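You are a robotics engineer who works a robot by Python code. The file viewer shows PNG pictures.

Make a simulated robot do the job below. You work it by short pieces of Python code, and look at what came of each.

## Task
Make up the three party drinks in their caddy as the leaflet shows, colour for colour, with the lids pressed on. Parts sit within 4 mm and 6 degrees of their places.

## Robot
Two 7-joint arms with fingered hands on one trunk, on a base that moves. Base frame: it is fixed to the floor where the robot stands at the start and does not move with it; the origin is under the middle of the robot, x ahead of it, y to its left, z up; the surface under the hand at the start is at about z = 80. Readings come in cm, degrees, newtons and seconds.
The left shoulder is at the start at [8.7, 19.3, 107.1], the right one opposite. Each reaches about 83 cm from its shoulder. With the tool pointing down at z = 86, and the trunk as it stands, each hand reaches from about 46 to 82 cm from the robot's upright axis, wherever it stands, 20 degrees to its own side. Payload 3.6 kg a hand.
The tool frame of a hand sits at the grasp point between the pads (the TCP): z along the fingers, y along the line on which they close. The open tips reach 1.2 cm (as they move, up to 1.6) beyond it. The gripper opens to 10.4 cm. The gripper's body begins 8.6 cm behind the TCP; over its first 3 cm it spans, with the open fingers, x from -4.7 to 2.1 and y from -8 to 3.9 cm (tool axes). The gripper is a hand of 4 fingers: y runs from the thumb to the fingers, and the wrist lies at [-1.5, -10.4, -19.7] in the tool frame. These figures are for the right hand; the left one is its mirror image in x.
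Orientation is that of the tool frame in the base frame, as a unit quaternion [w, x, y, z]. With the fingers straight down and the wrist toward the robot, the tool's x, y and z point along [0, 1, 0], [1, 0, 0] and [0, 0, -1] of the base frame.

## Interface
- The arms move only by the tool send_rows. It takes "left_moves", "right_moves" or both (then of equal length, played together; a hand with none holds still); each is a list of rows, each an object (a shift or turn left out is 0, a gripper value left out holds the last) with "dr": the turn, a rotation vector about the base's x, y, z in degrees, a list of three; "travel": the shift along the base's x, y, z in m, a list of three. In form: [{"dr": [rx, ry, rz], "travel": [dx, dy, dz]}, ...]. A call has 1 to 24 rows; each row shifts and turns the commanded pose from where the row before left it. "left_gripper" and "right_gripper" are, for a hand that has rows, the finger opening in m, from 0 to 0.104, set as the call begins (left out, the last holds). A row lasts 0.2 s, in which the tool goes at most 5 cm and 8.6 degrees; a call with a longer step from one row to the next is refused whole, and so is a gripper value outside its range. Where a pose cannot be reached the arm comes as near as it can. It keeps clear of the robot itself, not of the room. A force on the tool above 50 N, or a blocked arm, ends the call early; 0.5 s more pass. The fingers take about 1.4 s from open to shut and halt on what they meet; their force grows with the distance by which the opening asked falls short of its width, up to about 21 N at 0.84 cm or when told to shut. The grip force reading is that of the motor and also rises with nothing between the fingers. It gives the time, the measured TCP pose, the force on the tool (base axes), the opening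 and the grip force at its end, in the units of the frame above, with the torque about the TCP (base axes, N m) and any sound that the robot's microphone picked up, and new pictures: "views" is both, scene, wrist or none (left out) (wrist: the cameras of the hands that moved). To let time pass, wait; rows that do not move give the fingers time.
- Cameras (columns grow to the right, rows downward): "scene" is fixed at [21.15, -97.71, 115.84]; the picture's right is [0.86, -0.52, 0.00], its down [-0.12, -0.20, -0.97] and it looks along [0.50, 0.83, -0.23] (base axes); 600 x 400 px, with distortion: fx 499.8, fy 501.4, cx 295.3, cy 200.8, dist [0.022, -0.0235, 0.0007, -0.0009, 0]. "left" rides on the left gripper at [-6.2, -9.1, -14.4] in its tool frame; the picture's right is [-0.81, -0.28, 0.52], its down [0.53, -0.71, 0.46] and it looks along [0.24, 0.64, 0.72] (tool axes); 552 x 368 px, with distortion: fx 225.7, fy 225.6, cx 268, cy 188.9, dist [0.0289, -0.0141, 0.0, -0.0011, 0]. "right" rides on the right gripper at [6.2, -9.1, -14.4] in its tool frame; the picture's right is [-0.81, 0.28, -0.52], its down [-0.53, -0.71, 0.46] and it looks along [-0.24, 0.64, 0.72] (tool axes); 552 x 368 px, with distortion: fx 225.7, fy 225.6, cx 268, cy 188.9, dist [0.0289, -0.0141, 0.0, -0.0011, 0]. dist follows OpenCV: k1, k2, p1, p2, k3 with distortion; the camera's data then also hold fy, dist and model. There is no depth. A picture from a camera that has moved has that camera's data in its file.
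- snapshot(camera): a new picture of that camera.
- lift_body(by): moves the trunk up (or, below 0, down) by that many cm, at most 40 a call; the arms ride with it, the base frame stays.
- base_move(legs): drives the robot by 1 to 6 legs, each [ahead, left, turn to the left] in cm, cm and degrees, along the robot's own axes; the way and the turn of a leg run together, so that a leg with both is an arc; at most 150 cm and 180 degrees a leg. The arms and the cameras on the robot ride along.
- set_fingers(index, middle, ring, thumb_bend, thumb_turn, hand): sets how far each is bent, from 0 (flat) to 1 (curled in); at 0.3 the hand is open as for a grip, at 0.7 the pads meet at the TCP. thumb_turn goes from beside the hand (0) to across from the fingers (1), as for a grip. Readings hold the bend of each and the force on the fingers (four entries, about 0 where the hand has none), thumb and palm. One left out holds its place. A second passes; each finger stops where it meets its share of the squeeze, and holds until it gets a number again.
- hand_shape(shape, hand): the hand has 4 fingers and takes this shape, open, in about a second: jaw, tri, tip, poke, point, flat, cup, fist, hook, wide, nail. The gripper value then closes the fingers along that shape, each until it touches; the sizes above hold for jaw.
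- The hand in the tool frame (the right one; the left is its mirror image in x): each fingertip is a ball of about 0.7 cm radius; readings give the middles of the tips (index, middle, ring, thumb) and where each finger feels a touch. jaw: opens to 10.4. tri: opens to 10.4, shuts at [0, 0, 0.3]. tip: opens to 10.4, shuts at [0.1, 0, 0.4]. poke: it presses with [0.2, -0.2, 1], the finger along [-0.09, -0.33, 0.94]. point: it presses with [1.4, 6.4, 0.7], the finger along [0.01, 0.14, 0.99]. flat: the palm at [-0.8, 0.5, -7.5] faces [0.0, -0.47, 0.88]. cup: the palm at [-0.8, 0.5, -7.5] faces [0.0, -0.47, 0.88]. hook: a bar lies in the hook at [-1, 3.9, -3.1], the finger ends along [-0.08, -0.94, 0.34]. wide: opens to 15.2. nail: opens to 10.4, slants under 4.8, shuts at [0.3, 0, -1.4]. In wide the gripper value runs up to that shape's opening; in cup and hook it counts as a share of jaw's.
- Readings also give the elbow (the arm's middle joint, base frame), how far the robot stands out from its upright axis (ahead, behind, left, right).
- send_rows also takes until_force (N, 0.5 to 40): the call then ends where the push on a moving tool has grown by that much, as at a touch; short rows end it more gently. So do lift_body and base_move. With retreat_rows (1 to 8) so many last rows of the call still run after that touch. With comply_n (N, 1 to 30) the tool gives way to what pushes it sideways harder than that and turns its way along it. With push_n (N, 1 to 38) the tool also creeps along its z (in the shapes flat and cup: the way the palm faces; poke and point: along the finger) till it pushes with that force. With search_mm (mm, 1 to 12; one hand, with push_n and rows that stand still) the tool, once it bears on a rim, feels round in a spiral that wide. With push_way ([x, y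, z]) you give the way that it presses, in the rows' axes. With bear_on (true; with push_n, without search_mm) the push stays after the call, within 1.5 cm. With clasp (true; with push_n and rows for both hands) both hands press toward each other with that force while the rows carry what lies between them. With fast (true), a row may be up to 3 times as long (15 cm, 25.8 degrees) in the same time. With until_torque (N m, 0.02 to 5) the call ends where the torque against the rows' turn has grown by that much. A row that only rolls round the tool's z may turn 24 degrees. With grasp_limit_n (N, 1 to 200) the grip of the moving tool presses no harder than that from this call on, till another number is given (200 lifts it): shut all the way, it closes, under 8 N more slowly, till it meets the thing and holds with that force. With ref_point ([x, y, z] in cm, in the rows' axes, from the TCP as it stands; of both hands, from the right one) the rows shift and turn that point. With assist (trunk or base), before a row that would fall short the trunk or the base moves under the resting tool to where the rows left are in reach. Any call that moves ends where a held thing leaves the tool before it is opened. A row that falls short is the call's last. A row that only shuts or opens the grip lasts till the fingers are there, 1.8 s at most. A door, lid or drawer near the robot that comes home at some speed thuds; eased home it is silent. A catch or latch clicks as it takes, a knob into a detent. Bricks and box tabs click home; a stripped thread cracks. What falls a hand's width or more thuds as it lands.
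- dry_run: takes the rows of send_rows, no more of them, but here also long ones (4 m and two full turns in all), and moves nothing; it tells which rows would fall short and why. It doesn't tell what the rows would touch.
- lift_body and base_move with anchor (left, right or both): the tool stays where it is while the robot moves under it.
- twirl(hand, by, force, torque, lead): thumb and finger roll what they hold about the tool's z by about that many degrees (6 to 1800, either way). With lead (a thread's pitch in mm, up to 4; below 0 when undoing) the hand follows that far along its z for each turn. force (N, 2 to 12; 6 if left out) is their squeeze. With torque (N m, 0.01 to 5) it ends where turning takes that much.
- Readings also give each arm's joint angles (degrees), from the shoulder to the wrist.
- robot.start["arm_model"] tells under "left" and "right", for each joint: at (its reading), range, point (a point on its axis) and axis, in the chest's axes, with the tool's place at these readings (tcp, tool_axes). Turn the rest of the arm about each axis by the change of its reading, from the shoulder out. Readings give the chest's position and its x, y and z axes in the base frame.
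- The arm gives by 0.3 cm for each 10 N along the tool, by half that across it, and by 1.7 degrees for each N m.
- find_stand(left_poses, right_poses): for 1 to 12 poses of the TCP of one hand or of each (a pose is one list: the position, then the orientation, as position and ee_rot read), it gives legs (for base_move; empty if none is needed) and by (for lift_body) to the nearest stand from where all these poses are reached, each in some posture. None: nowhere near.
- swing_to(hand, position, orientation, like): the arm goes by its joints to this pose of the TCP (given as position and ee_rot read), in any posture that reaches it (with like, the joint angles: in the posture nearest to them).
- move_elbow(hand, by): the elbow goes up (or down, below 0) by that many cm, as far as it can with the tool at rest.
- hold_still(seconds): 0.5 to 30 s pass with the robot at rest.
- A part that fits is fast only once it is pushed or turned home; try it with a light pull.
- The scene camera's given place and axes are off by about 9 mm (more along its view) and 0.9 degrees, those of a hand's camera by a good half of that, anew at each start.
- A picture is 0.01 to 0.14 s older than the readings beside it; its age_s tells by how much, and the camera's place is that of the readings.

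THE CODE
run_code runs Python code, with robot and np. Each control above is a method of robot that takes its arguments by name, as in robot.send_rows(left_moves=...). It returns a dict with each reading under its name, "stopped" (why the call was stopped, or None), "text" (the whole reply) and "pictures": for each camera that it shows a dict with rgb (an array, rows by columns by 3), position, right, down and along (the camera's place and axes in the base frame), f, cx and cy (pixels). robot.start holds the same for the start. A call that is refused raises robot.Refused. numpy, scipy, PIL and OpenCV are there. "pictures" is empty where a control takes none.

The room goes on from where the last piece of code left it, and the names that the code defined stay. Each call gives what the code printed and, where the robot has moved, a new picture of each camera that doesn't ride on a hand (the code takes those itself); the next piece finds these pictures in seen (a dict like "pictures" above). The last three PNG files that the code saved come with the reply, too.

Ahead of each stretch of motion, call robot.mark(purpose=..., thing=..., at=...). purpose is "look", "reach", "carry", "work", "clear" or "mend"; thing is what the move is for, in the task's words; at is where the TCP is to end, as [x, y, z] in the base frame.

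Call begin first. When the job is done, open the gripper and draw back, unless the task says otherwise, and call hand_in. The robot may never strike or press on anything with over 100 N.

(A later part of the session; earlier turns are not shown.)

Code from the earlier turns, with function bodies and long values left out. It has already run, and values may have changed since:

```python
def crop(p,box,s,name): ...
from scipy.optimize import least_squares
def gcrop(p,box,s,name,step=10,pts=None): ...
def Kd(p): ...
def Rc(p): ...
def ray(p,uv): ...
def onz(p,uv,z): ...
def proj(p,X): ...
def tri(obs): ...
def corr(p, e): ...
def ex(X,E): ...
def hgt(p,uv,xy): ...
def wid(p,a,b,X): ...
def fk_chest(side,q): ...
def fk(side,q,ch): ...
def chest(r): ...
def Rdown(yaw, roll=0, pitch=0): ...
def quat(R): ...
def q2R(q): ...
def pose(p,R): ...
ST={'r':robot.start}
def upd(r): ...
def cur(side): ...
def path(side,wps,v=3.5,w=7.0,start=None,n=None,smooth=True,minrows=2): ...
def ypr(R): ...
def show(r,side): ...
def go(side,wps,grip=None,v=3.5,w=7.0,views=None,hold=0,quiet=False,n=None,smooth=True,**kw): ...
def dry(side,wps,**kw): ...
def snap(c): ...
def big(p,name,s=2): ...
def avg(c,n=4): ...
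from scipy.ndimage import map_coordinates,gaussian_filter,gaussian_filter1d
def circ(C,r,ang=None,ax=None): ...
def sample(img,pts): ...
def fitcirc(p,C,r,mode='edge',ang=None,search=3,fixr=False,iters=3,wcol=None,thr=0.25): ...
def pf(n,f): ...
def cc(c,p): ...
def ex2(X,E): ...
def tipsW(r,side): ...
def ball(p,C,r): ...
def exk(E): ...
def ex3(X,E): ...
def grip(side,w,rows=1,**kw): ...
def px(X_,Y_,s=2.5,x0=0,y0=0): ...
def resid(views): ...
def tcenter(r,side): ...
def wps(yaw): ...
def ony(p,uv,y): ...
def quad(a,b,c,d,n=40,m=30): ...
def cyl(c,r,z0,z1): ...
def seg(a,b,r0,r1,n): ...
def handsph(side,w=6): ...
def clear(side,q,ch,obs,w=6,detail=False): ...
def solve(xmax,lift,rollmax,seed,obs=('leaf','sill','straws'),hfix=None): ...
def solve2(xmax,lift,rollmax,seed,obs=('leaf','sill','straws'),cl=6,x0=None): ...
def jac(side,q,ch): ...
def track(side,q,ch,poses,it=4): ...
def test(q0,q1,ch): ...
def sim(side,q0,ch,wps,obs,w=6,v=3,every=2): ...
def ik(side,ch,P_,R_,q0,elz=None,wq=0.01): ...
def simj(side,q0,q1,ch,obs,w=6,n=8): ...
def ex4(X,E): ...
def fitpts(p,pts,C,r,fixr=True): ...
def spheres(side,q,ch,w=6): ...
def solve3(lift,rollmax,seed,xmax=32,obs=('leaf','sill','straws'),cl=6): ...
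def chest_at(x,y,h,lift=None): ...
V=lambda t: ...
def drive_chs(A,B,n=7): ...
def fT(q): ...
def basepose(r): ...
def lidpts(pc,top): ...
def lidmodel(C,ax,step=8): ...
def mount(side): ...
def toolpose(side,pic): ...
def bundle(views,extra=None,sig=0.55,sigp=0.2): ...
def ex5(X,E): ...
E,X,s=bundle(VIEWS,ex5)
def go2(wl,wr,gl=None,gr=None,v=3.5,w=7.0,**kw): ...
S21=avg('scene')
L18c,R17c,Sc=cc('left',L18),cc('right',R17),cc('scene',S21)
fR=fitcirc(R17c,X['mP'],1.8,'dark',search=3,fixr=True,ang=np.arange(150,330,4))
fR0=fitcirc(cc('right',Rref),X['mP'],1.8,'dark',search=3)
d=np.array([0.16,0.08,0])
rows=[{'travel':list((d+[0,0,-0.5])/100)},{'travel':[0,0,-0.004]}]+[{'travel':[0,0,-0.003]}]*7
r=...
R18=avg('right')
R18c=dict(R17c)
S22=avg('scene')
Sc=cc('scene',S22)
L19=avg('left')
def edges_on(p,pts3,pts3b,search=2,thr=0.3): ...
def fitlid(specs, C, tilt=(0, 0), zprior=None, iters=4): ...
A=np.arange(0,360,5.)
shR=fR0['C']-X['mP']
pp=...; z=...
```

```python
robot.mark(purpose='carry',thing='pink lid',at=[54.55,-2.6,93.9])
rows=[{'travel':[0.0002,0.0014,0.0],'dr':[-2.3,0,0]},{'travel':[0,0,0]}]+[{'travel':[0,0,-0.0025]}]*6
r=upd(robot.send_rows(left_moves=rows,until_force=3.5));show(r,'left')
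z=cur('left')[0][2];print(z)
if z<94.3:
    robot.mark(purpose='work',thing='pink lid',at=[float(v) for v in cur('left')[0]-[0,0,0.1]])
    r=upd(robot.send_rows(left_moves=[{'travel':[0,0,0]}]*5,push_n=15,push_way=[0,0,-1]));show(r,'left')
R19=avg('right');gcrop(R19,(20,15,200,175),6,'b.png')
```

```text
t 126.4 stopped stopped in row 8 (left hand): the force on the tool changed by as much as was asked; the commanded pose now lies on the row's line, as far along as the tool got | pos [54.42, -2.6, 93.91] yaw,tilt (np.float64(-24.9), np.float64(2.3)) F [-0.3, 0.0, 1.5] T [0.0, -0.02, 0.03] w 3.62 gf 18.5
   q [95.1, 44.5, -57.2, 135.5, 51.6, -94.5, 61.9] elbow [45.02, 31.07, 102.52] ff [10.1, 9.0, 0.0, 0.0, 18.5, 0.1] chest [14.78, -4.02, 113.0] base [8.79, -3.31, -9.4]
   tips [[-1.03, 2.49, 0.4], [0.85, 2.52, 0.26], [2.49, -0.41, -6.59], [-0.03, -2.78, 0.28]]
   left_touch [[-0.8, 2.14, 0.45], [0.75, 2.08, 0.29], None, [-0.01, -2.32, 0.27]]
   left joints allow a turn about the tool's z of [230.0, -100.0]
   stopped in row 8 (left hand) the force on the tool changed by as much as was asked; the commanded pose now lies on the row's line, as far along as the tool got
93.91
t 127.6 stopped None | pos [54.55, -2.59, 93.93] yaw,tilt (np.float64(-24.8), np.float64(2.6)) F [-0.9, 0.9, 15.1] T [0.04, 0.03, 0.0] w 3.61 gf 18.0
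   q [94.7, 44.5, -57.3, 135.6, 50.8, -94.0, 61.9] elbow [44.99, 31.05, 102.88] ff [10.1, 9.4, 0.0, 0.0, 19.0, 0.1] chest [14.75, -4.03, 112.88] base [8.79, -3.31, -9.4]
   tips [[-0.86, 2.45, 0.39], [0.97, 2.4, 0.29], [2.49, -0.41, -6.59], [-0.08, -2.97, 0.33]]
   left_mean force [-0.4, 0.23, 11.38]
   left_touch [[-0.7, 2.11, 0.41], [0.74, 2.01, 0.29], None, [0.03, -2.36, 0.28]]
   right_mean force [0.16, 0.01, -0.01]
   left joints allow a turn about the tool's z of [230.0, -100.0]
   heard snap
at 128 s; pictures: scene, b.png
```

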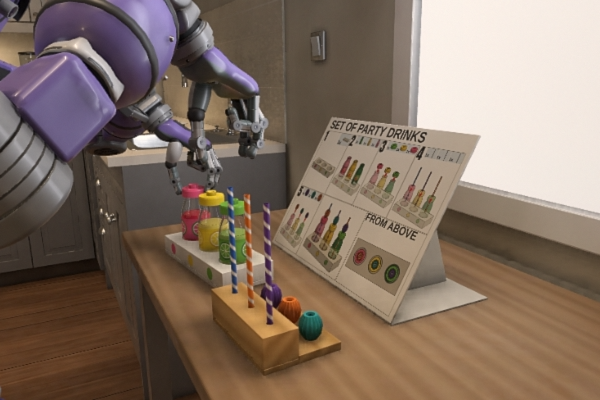

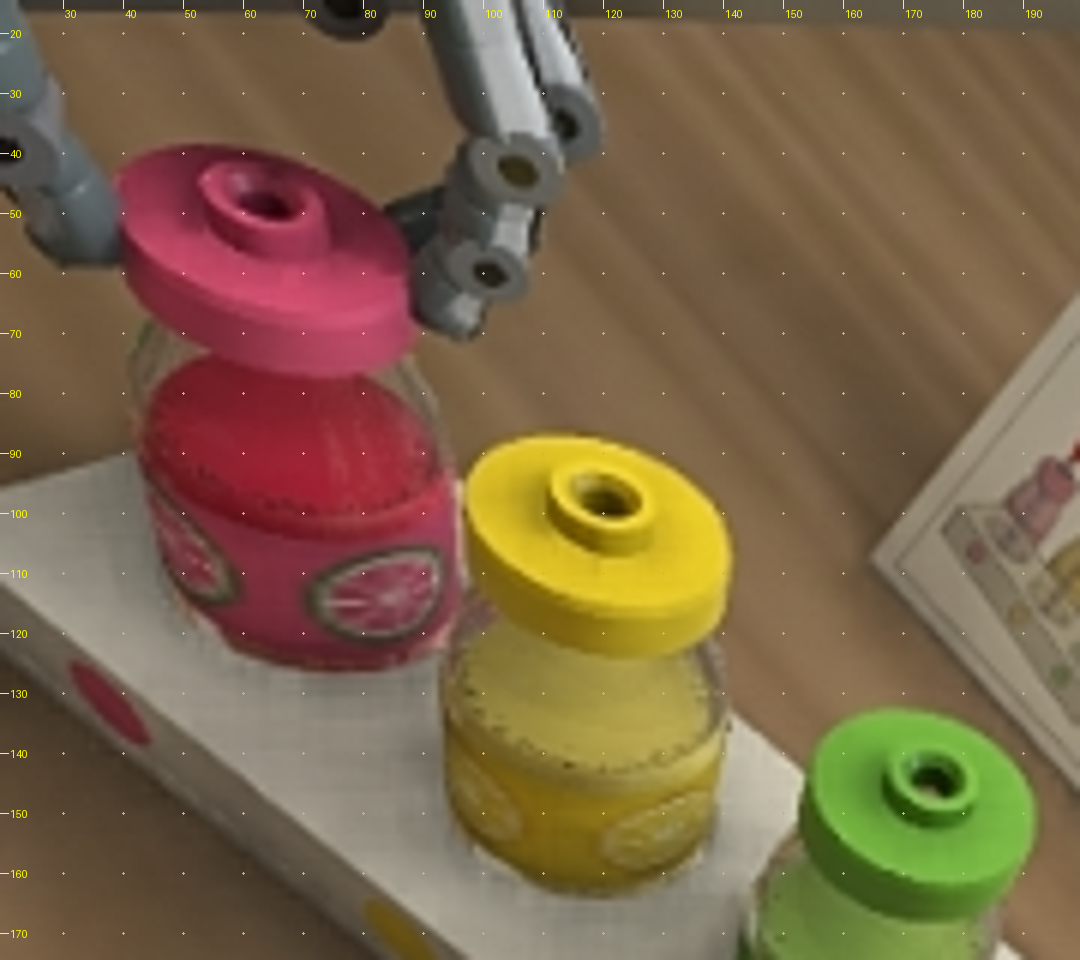

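```python
robot.mark(purpose='clear',thing='pink lid',at=[57,17,103])
r=grip('left',6.3)
p,R=cur('left')
wl=[(p+[0,0,5],None),([55.5,6,103],Rdown(-42)),([57,17,104],Rdown(-62))]
dry('left',wl)
r=go('left',wl,v=3.5)
L20=avg('left');R20=avg('right');S23=avg('scene');R20c=cc('right',R20);L20c=cc('left',L20)
big(L20,'a.png',2.5)
gcrop(R20,(190,235,350,350),8,'b.png',pts=np.concatenate([proj(R20c,circ(X[n],0.385,np.arange(0,360,20))) for n in ('stB','stP','sbB','sbO','sbP')]))
gcrop(S23,(160,170,290,330),7,'c.png')
```

```text
t 129.9 stopped None | pos [54.55, -2.63, 94.07] yaw,tilt (np.float64(-24.8), np.float64(2.6)) F [0.1, -0.9, 0.2] T [0.0, 0.01, -0.03] w 6.31 gf 0.0
   q [94.9, 44.4, -57.1, 135.6, 51.0, -94.3, 61.9] elbow [44.98, 30.65, 102.52] ff [0.0, 0.1, 0.0, 0.1, 0.0, 0.0] chest [14.84, -4.04, 112.91] base [8.79, -3.31, -9.4]
   tips [[-0.89, 3.77, 0.41], [0.88, 3.93, 0.37], [2.58, -0.65, -5.73], [-0.04, -4.04, 0.29]]
   left_mean force [-0.04, 0.43, 0.37]
   right_mean force [-0.2, 0.17, -0.09]
   left joints allow a turn about the tool's z of [230.0, -100.0]
9 every row is in reach
left fingertips at the last pose, as now bent (base frame): [[57.9, 13.3, 102.7], [59.6, 14.1, 102.7], [58.9, 18.8, 108.7], [55.1, 20.6, 102.8]]
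t 132.2 stopped None | pos [56.89, 17.08, 103.06] yaw,tilt (np.float64(-62.2), np.float64(0.2)) F [-0.1, -0.3, -0.1] T [0.0, 0.0, 0.02] w 6.35 gf 0.1
   q [88.6, 76.3, -31.0, 114.2, 104.8, -82.3, -15.7] elbow [33.38, 42.83, 109.56] ff [0.1, 0.0, 0.0, 0.0, 0.0, 0.0] chest [14.82, -3.99, 113.12] base [8.79, -3.31, -9.4]
   tips [[-0.97, 3.96, 0.4], [0.88, 3.93, 0.37], [2.53, -0.74, -5.58], [-0.04, -4.04, 0.29]]
   left joints allow a turn about the tool's z of [160.0, -180.0]
at 132 s; pictures: scene, a.png, b.png, c.png
```

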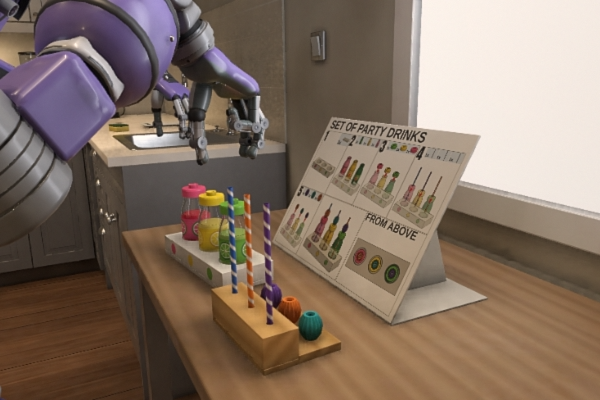

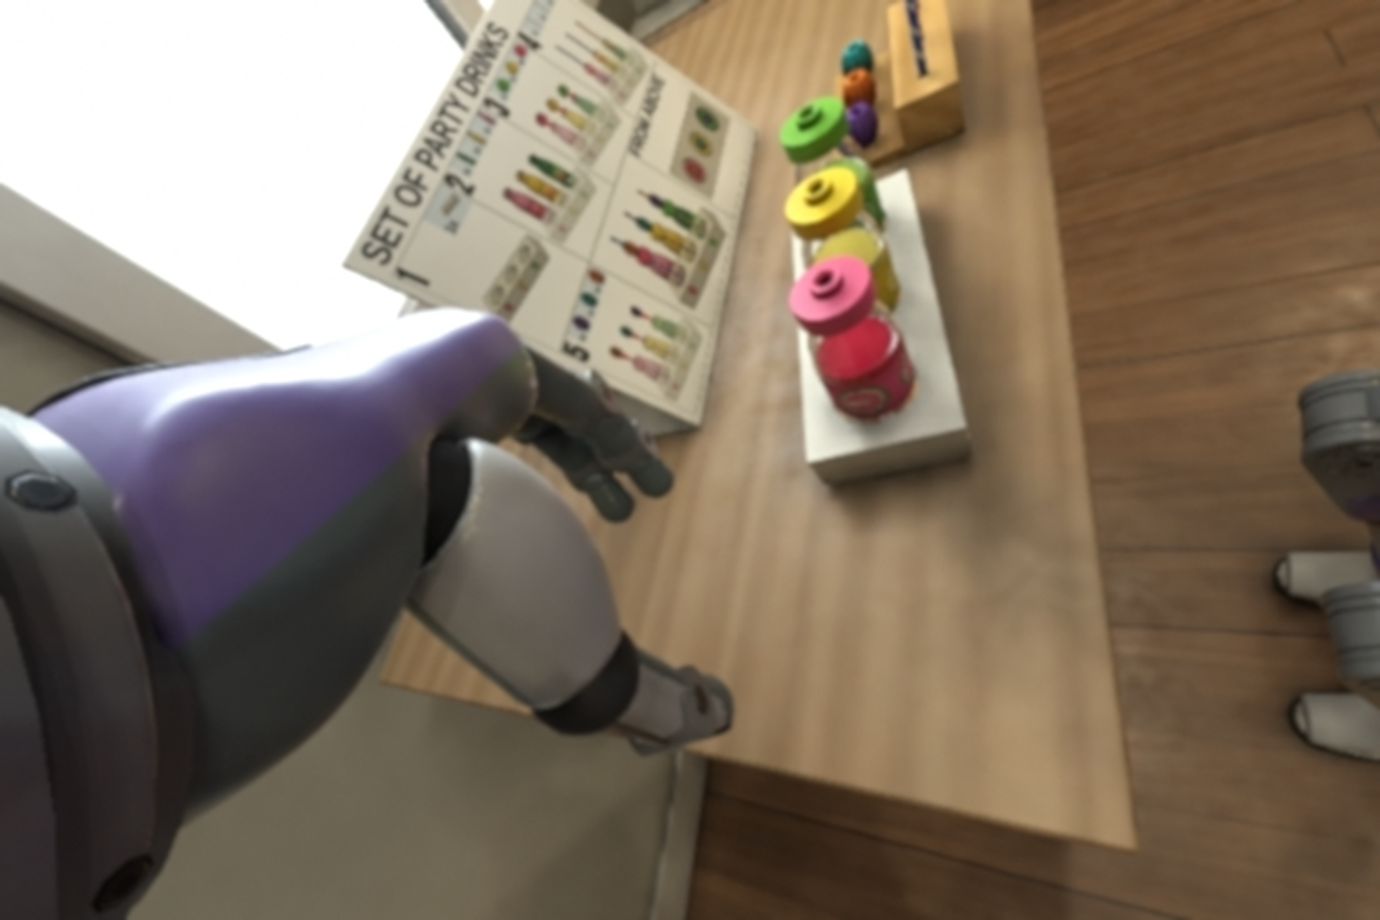

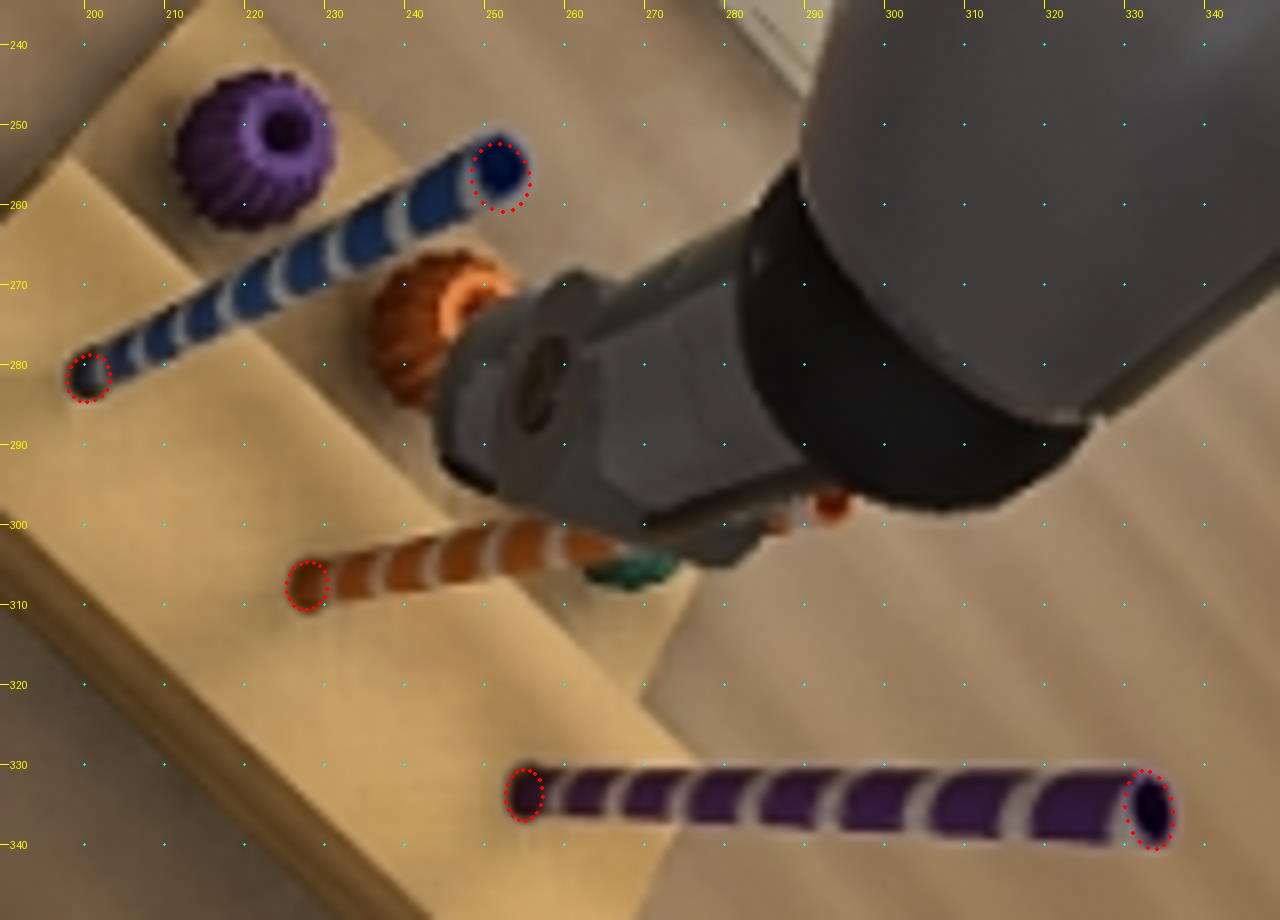

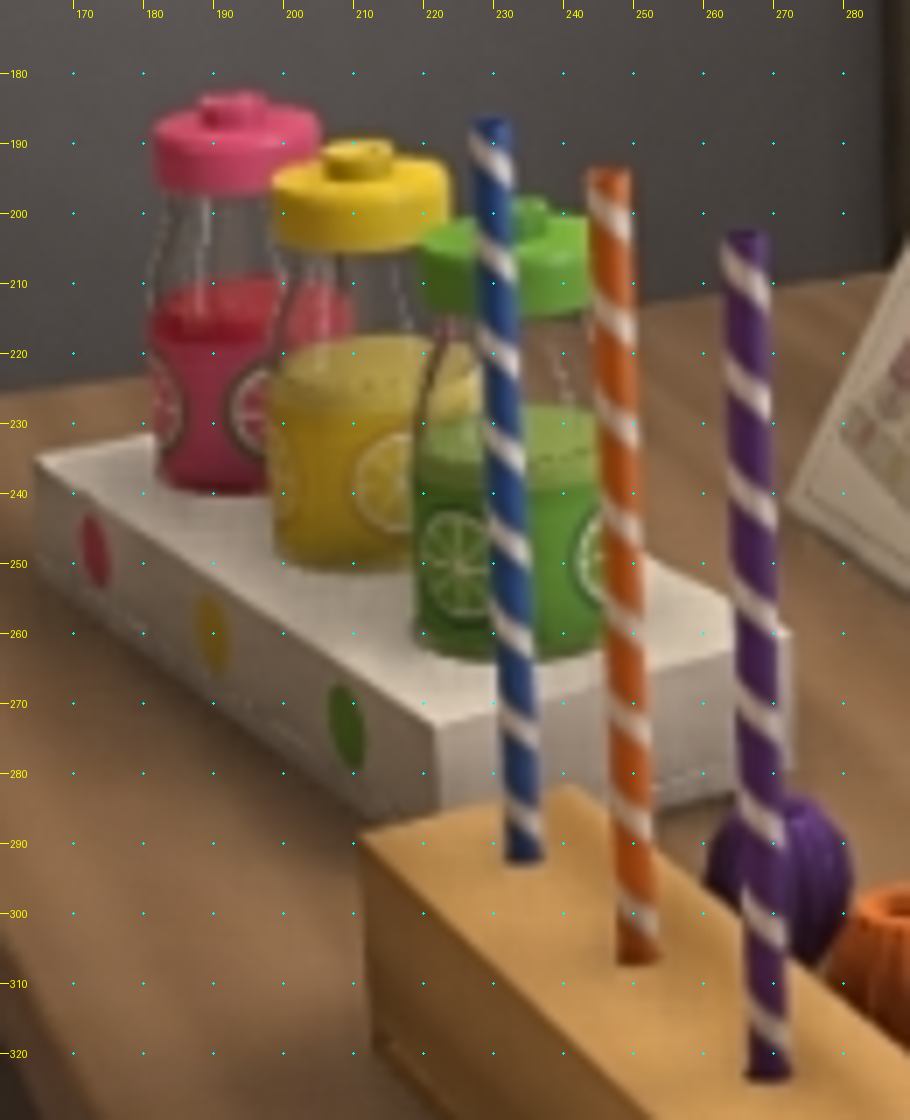

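```python
sB=onz(R20c,(252.2,255.4),100.55);sP=onz(R20c,(333.3,335.6),100.55);sO=onz(R20c,(293.4,296.3),100.55);print(sB,sO,sP,X['stB'],X['stO'],X['stP'])
RS=Rdown(15);c=(sB+X['stB'])/2
g=np.r_[c[:2]-(RS@np.array([-0.02,0.05,0]))[:2],98.2]
robot.mark(purpose='reach',thing='blue straw',at=list(g))
r=go('right',[(g+[0,0,3.8],RS),(g,RS)],grip=3.2,v=1.5)
R21=avg('right');S24=avg('scene');R21c=cc('right',R21);Sc=cc('scene',S24);twR=tipsW(r,'right')
line=lambda a,b,n=20: np.array(a)+np.linspace(0,1,n)[:,None]*(np.array(b)-np.array(a))
gcrop(R21,(200,180,320,300),8,'a.png',pts=np.r_[proj(R21c,line(X['sbB'],c)),proj(R21c,[g])])
gcrop(S24,(200,160,270,230),13,'b.png',pts=np.concatenate([ball(Sc,t,0.7) for t in twR]))
```

```text
[ 48.91 -34.17 100.55] [ 48.86 -39.71 100.55] [ 48.83 -45.19 100.55] [ 48.84 -34.25 100.49] [ 48.85 -39.66 100.59] [ 48.81 -45.17 100.57]
t 133.8 stopped None | pos [48.92, -34.2, 98.26] yaw,tilt (np.float64(15.2), np.float64(0.2)) F [-0.6, 0.5, 0.5] T [0.0, -0.03, -0.01] w 3.25 gf 0.1
   q [82.6, 75.6, -34.0, 130.6, 78.7, -76.2, 25.8] elbow [17.02, -54.36, 108.16] ff [0.1, 0.0, 0.1, 0.0, 0.1, 0.0] chest [14.82, -3.99, 113.12] base [8.79, -3.31, -9.4]
   tips [[0.78, 2.37, 0.39], [-0.83, 2.23, 0.44], [-2.52, -0.73, -5.46], [-0.04, -2.38, 0.29]]
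   right joints allow a turn about the tool's z of [150.0, -200.0]
at 134 s; pictures: scene, a.png, b.png
```

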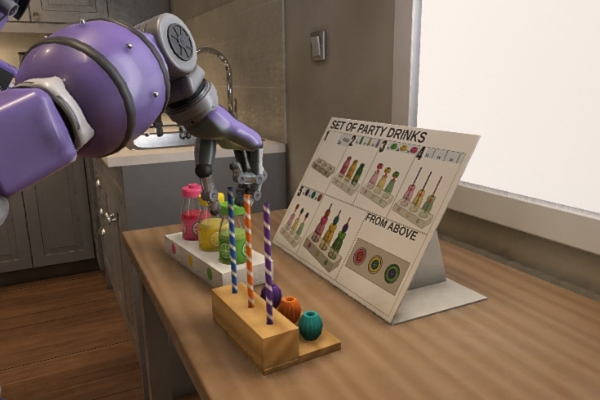

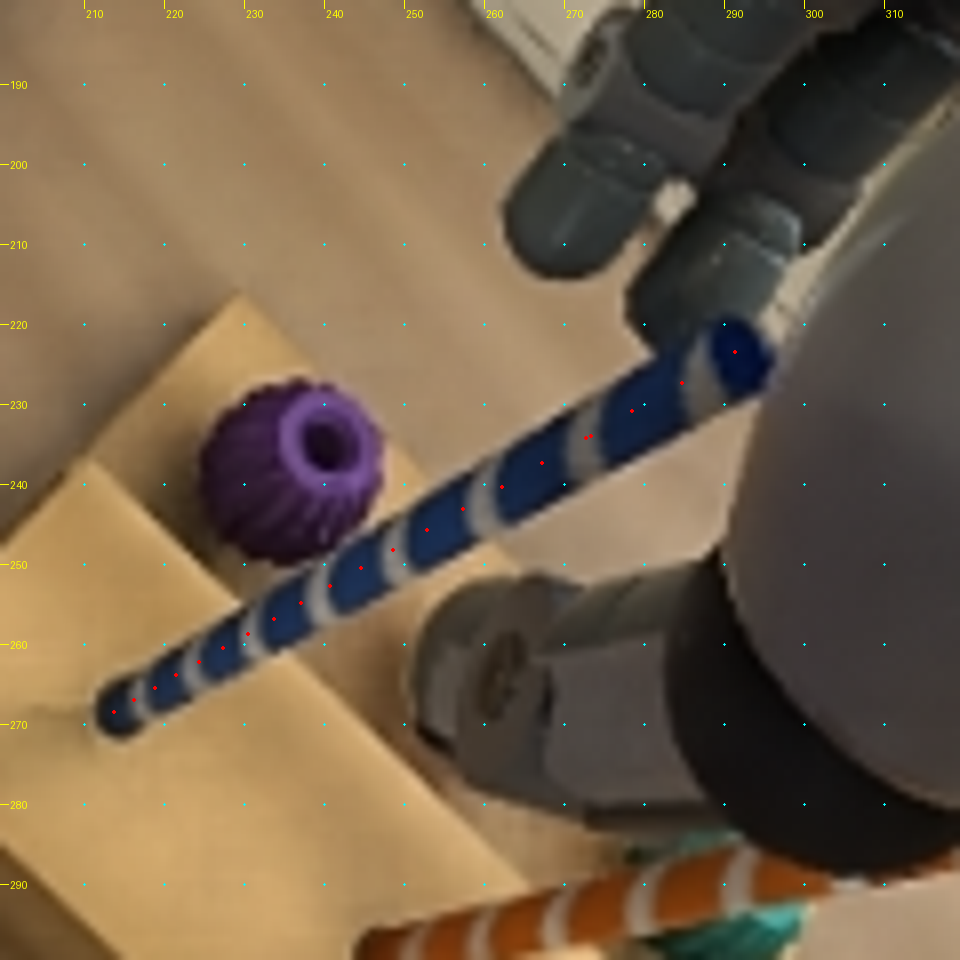

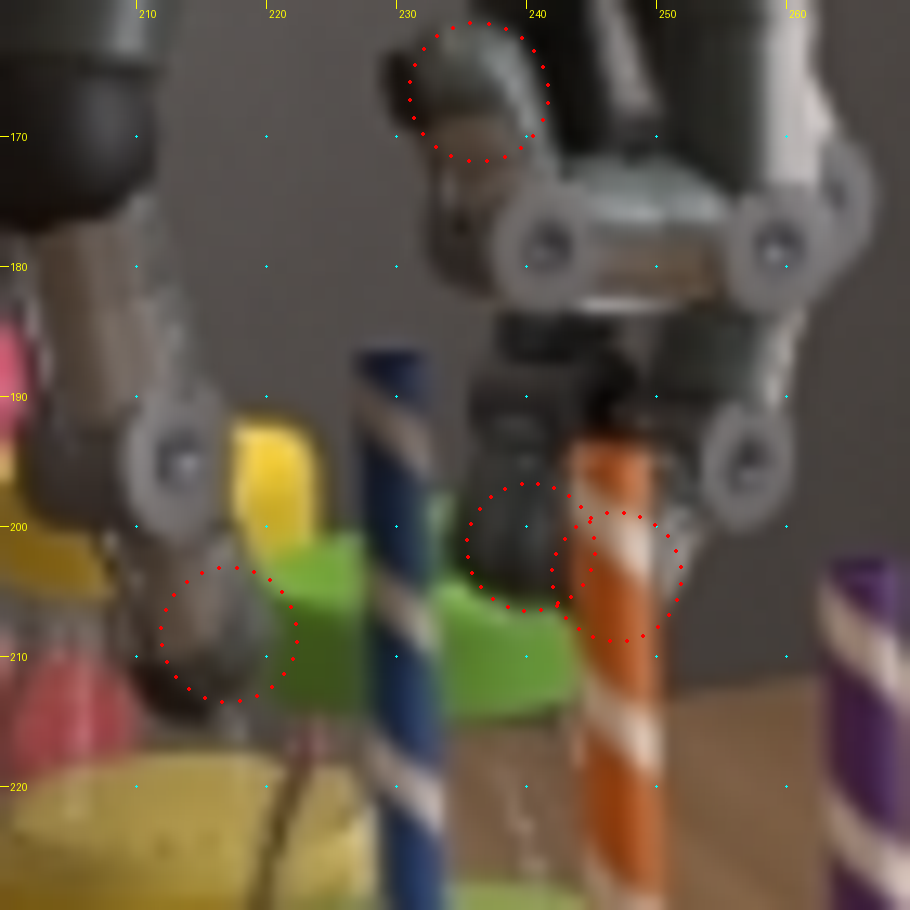

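```python
r=grip('right',0,grasp_limit_n=5)
R22=avg('right');S25=avg('scene');R22c=cc('right',R22);Sc=cc('scene',S25)
gcrop(R22,(200,180,320,300),8,'a.png',pts=np.r_[proj(R21c,line(X['sbB'],c))])
gcrop(S25,(195,160,285,310),7,'b.png',pts=proj(Sc,line(X['sbB'],c)))
```

```text
t 135.5 stopped None | pos [48.93, -34.2, 98.3] yaw,tilt (np.float64(15.2), np.float64(0.2)) F [-0.5, 0.0, 0.5] T [0.02, -0.01, 0.03] w 0.01 gf 4.3
   q [82.7, 75.5, -34.0, 130.6, 78.7, -76.3, 25.8] elbow [17.02, -54.36, 108.16] ff [1.9, 1.0, 0.1, 0.1, 2.3, 0.0] chest [14.82, -4.0, 113.12] base [8.79, -3.31, -9.4]
   tips [[0.87, 0.95, 0.39], [-0.92, 0.31, 0.33], [-2.42, -0.57, -5.55], [0.02, -0.79, 0.34]]
   left_mean force [-0.1, -0.22, -0.08]
   right_mean force [-0.07, 0.0, 0.07]
   right_touch [[0.47, 0.57, 0.39], [-0.32, 0.27, 0.26], None, [-0.02, -0.01, 0.21]]
   right joints allow a turn about the tool's z of [150.0, -200.0]
at 135 s; pictures: scene, a.png, b.png
```

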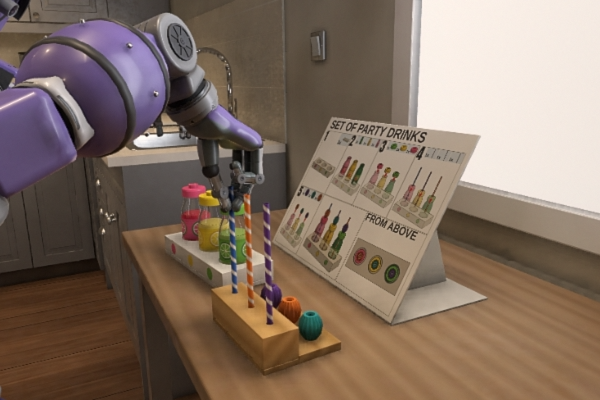

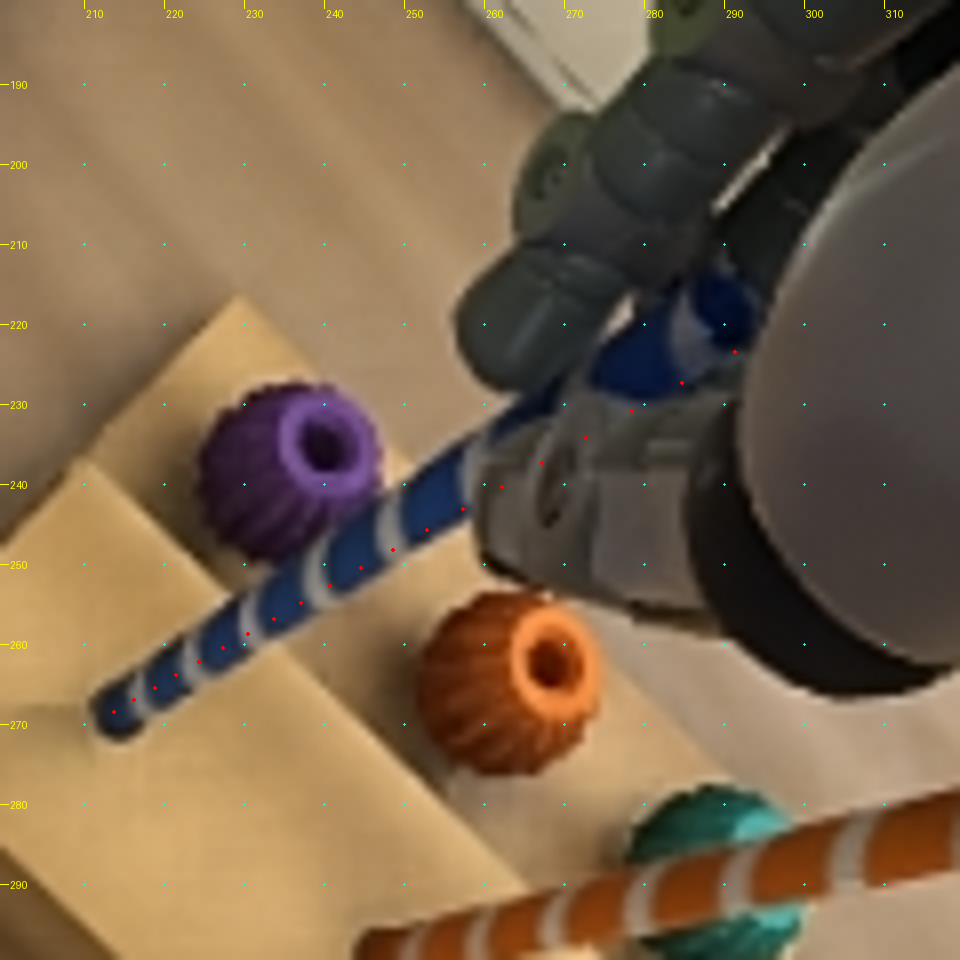

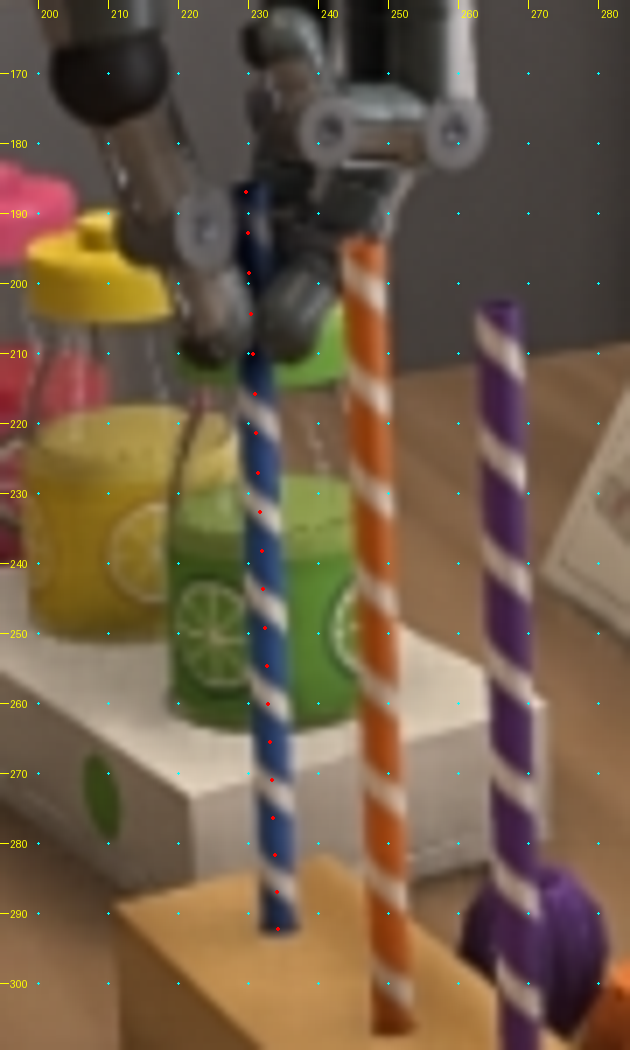

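```python
R20c=cc('right',R20);L20c=cc('left',L20)
HB={}
for n,uvR,uvL in [('P',(63.2,48.3),px(826,279)),('Y',(119.5,97.2),px(817,188)),('G',(174.3,144.5),px(808,113))]:
    a=fitcirc(R20c,onz(R20c,uvR,94.65),0.615,'edge',search=1.5);b=fitcirc(R20c,a['C']-[0,0,0.7],2.25,'edge',search=2.5);l=fitcirc(L20c,onz(L20c,uvL,94.65)-[0,0,0.7],2.28,'edge',search=3)
    pf(n+' sink',a);pf(n+' top',b);pf(n+' topL',l);print(X['m'+n])
p,R=cur('right');RSP=Rdown(25)
tg=np.r_[X['mP'][:2]-(RSP@np.array([0.05,0.0,0]))[:2],113.3]
wr=[(p+[0,0,5.5],None),([49,-28,111],Rdown(17)),([51,-12,114.3],Rdown(22)),(tg+[-0.3,-0.8,0.7],RSP),(tg,RSP)]
dry('right',wr+[(tg-[0,0,14.3],None)])
q=sim('right',ST['r']['right_joint angles'],chest(ST['r']),wr+[(tg-[0,0,14.3],None)],('straws','caddyb'),w=0.8,every=3)
```

```text
P sink [54.58 -2.39 94.65] r 0.61 uv [62.78 47.03] res 0.01 56
P top [54.58 -2.4  93.95] r 2.265 uv [63.53 52.3 ] res 0.1 62
P topL [54.54 -2.85 93.95] r 2.305 uv [330.72 114.43] res 0.1 72
[54.37 -2.62 93.85]
Y sink [ 55.14 -10.56  94.65] r 0.614 uv [119.58  96.87] res 0.1 61
Y top [ 55.14 -10.58  93.95] r 2.269 uv [119.44 101.13] res 0.1 63
Y topL [ 55.13 -11.02  93.95] r 2.31 uv [327.27  77.69] res 0.11 72
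[ 54.91 -10.79  93.85]
G sink [ 55.72 -18.87  94.65] r 0.755 uv [173.76 144.12] res 0.24 63
G top [ 55.87 -18.91  93.95] r 2.269 uv [173.75 147.  ] res 0.1 71
G topL [ 55.85 -19.28  93.95] r 2.278 uv [323.85  48.1 ] res 0.11 72
[ 55.66 -19.09  93.87]
17 every row is in reach
right fingertips at the last pose, as now bent (base frame): [[54.7, -1.4, 98.5], [54.9, -3.3, 98.6], [54.7, -5.2, 104.5], [53.6, -2.9, 98.6]]
0 [ 49. -34.  98.] err 0.0 [ 83.  76. -34. 131.  79. -76.  26.] el [ 17. -54. 108.] {'straws': (0.0, 21), 'caddyb': (12.5, 0), 'table': (18.3, 0)}
3 [ 49. -34. 105.] err 0.0 [ 96.  68. -31. 126.  85. -91.  26.] el [ 21. -53. 109.] {'straws': (3.7, 21), 'caddyb': (15.2, 0), 'table': (22.4, 22)}
6 [ 49. -27. 111.] err 0.0 [ 112.   52.  -35.  124.   87. -104.   37.] el [ 30. -50. 111.] {'straws': (11.5, 21), 'caddyb': (16.3, 0), 'table': (23.0, 34)}
9 [ 50. -18. 114.] err 0.0 [ 121.   37.  -42.  121.   84. -108.   48.] el [ 36. -45. 114.] {'straws': (11.8, 44), 'caddyb': (17.3, 8), 'table': (23.5, 34)}
12 [ 52. -10. 114.] err 0.0 [ 126.   22.  -49.  114.   79. -107.   53.] el [ 41. -38. 116.] {'straws': (11.1, 44), 'caddyb': (17.7, 8), 'table': (23.3, 32)}
15 [ 54.  -3. 112.] err 0.0 [ 126.   12.  -56.  106.   72. -102.   52.] el [ 43. -32. 116.] {'straws': (10.2, 44), 'caddyb': (15.9, 21), 'table': (23.3, 32)}
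18 [ 54.  -3. 104.] err 0.0 [117.  15. -62. 114.  64. -97.  55.] el [ 43. -34. 111.] {'straws': (5.4, 44), 'caddyb': (7.7, 21), 'table': (23.3, 34)}
20 [54. -3. 99.] err 0.0 [111.  17. -67. 118.  58. -93.  56.] el [ 42. -35. 108.] {'straws': (3.2, 44), 'caddyb': (2.5, 0), 'table': (19.1, 0)}
at 135 s; pictures: scene
```

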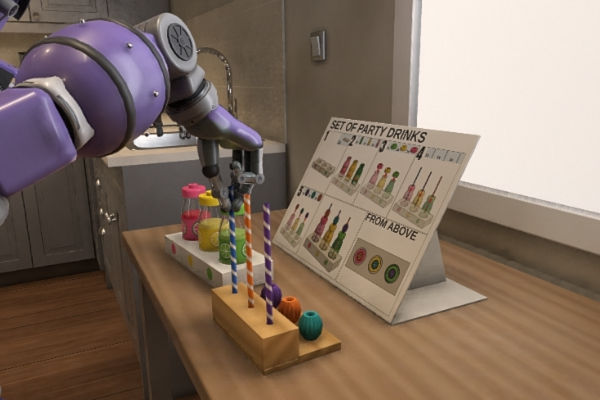

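```python
tg[2]=113.5
wr=[(p+[0,0,5.5],None),([49,-28,111],Rdown(17)),([51,-12,114.5],Rdown(22)),(tg+[-0.3,-0.8,0.7],RSP),(tg,RSP)]
robot.mark(purpose='carry',thing='blue straw',at=[tg[0],tg[1],99.3])
r=go('right',[(p+[0,0,2],None),(p+[0,0,5],None)],v=1.6)
if r['stopped'] is None:
    r=go('right',wr[1:],v=3.0)
R23=avg('right');S26=avg('scene');L21=avg('left');R23c,Sc,L21c=cc('right',R23),cc('scene',S26),cc('left',L21)
gcrop(R23,(170,200,310,310),8,'a.png')
gcrop(S26,(160,60,240,210),7,'b.png')
gcrop(L21,(260,0,380,140),7,'c.png')
```

```text
t 136.8 stopped None | pos [48.81, -34.1, 103.32] yaw,tilt (np.float64(15.2), np.float64(0.2)) F [-0.3, 0.4, -0.3] T [-0.03, -0.03, 0.0] w 0.01 gf 3.6
   q [91.3, 71.3, -31.3, 127.6, 83.8, -86.2, 25.7] elbow [19.47, -53.64, 108.35] ff [2.4, 1.3, 0.0, 0.0, 2.4, 0.0] chest [14.82, -3.99, 113.12] base [8.79, -3.31, -9.4]
   tips [[0.87, 0.95, 0.39], [-0.82, 0.25, 0.28], [-2.53, -0.75, -6.09], [-0.03, -0.47, 0.24]]
   right_touch [[0.4, 0.68, 0.46], [-0.29, 0.48, 0.12], None, [-0.01, 0.07, 0.31]]
   right joints allow a turn about the tool's z of [150.0, -190.0]
t 140.1 stopped None | pos [54.38, -2.75, 113.31] yaw,tilt (np.float64(24.9), np.float64(0.1)) F [-0.6, 0.0, -0.3] T [0.01, 0.01, 0.02] w 0.01 gf 3.5
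   q [132.6, 15.1, -62.3, 105.0, 77.6, -95.8, 53.6] elbow [41.76, -33.86, 119.53] ff [2.4, 1.8, 0.1, 0.0, 2.9, 0.0] chest [14.82, -4.0, 113.26] base [8.79, -3.31, -9.4]
   tips [[0.87, 0.95, 0.39], [-0.93, 0.1, 0.25], [-2.49, -0.48, -6.2], [0.01, -0.45, 0.32]]
   right_touch [[0.4, 0.66, 0.44], [-0.37, 0.29, 0.17], None, [-0.09, 0.13, 0.27]]
   right joints allow a turn about the tool's z of [100.0, -120.0]
at 140 s; pictures: scene, a.png, b.png, c.png
```

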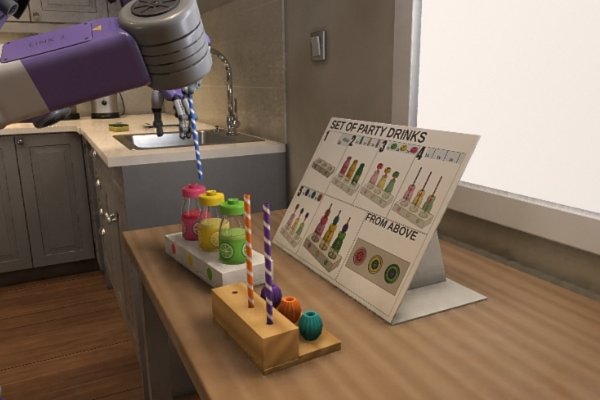

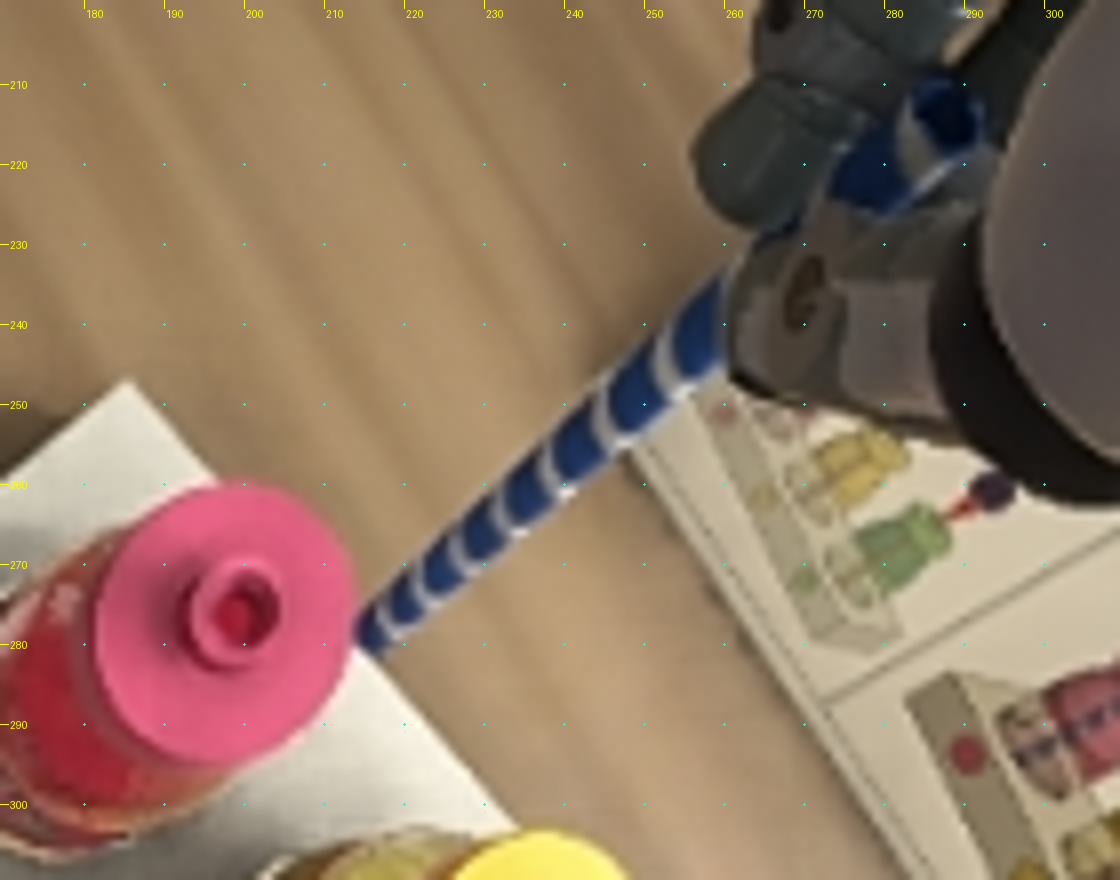

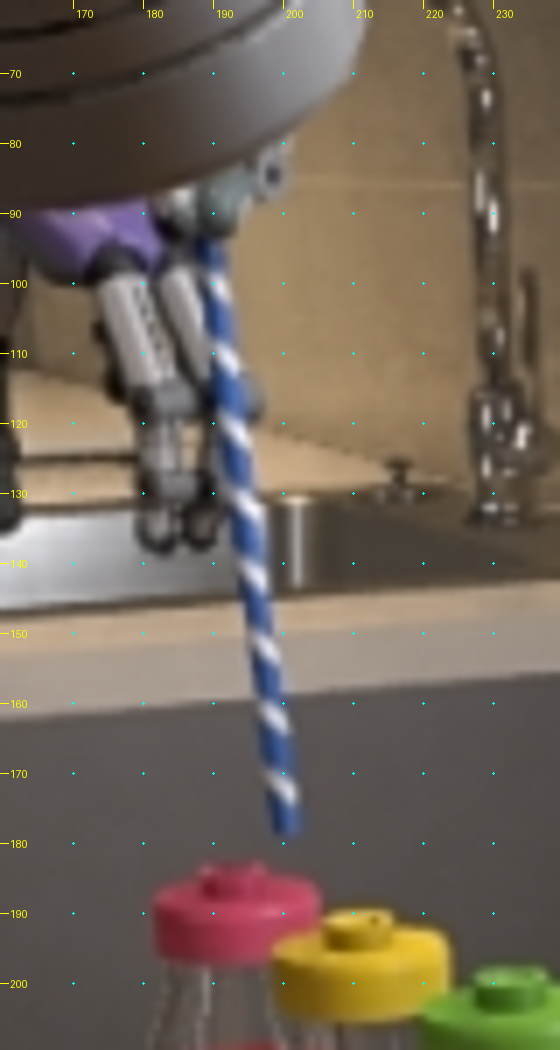

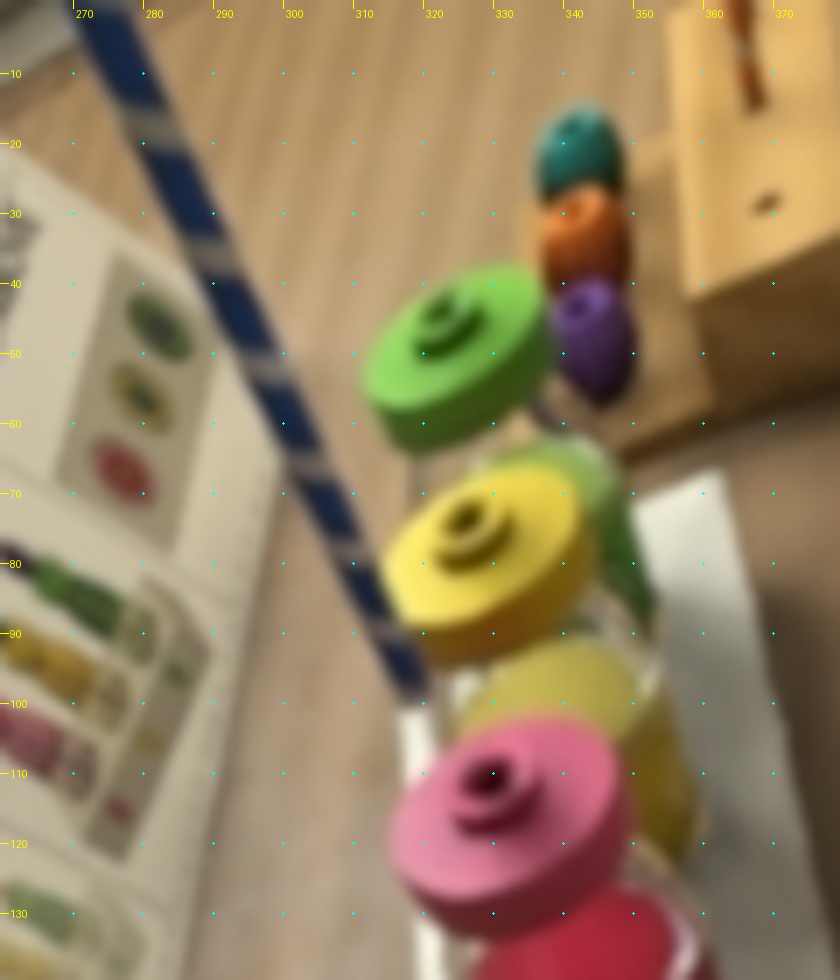

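```python
R24=avg('right',6);S27=avg('scene',6);L22=avg('left',6)
R24c=cc('right',R24);Sc=cc('scene',S27);L22c=cc('left',L22)
gcrop(R24c,(160,170,340,320),6,'a.png')
gcrop(Sc,(140,20,280,220),5,'b.png')
gcrop(L22c,(240,0,400,150),6,'c.png')
print(ST['r']['text'])
```

```text
time: 140.1
left_position: [57.05, 17.19, 103.13]
left_ee_rot: [-0.004, 0.971, 0.241, -0.001]
left_wrist_force: [-0.7, 0.3, 0.3]
left_wrist_torque: [0.0, 0.0, -0.03]
left_grip_width: 6.35
left_grip_force: 0.0
left_shape: tri
left_bend: [0.46, 0.46, 0.95, 0.45, 0.99]
left_finger forces: [0.0, 0.1, 0.0, 0.0, 0.1, 0.0]
left_fingertips: [[-0.97, 3.96, 0.4], [0.88, 3.93, 0.37], [2.53, -0.74, -5.58], [-0.04, -4.04, 0.29]]
left_joint angles: [88.3, 76.1, -31.0, 114.2, 104.4, -82.3, -15.5]
left_elbow: [33.26, 43.03, 109.65]
right_position: [54.38, -2.75, 113.31]
right_ee_rot: [0.001, 0.538, 0.843, 0.0]
right_wrist_force: [-0.6, 0.0, -0.3]
right_wrist_torque: [0.01, 0.01, 0.02]
right_grip_width: 0.01
right_grip_force: 3.5
right_shape: tri
right_bend: [0.68, 0.72, 1.0, 0.7, 1.0]
right_finger forces: [2.4, 1.8, 0.1, 0.0, 2.9, 0.0]
right_fingertips: [[0.87, 0.95, 0.39], [-0.93, 0.1, 0.25], [-2.49, -0.48, -6.2], [0.01, -0.45, 0.32]]
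right_touch: [[0.4, 0.66, 0.44], [-0.37, 0.29, 0.17], -, [-0.09, 0.13, 0.27]]
right_joint angles: [132.6, 15.1, -62.3, 105.0, 77.6, -95.8, 53.6]
right_elbow: [41.76, -33.86, 119.53]
right joints allow a turn about the tool's z of: [100.0, -120.0]
trunk travel left (down, up): [-35.2, 18.5]
robot x, y, heading: [8.79, -3.31, -9.4]
stands out: [50.4, 27.2, 56.4, 31.4]
chest position: [14.82, -4.0, 113.26]
chest axes: [[0.8424, -0.1417, -0.5199], [0.166, 0.9861, 0.0001], [0.5127, -0.0863, 0.8542]]
at 140 s; pictures: a.png, b.png, c.png
```

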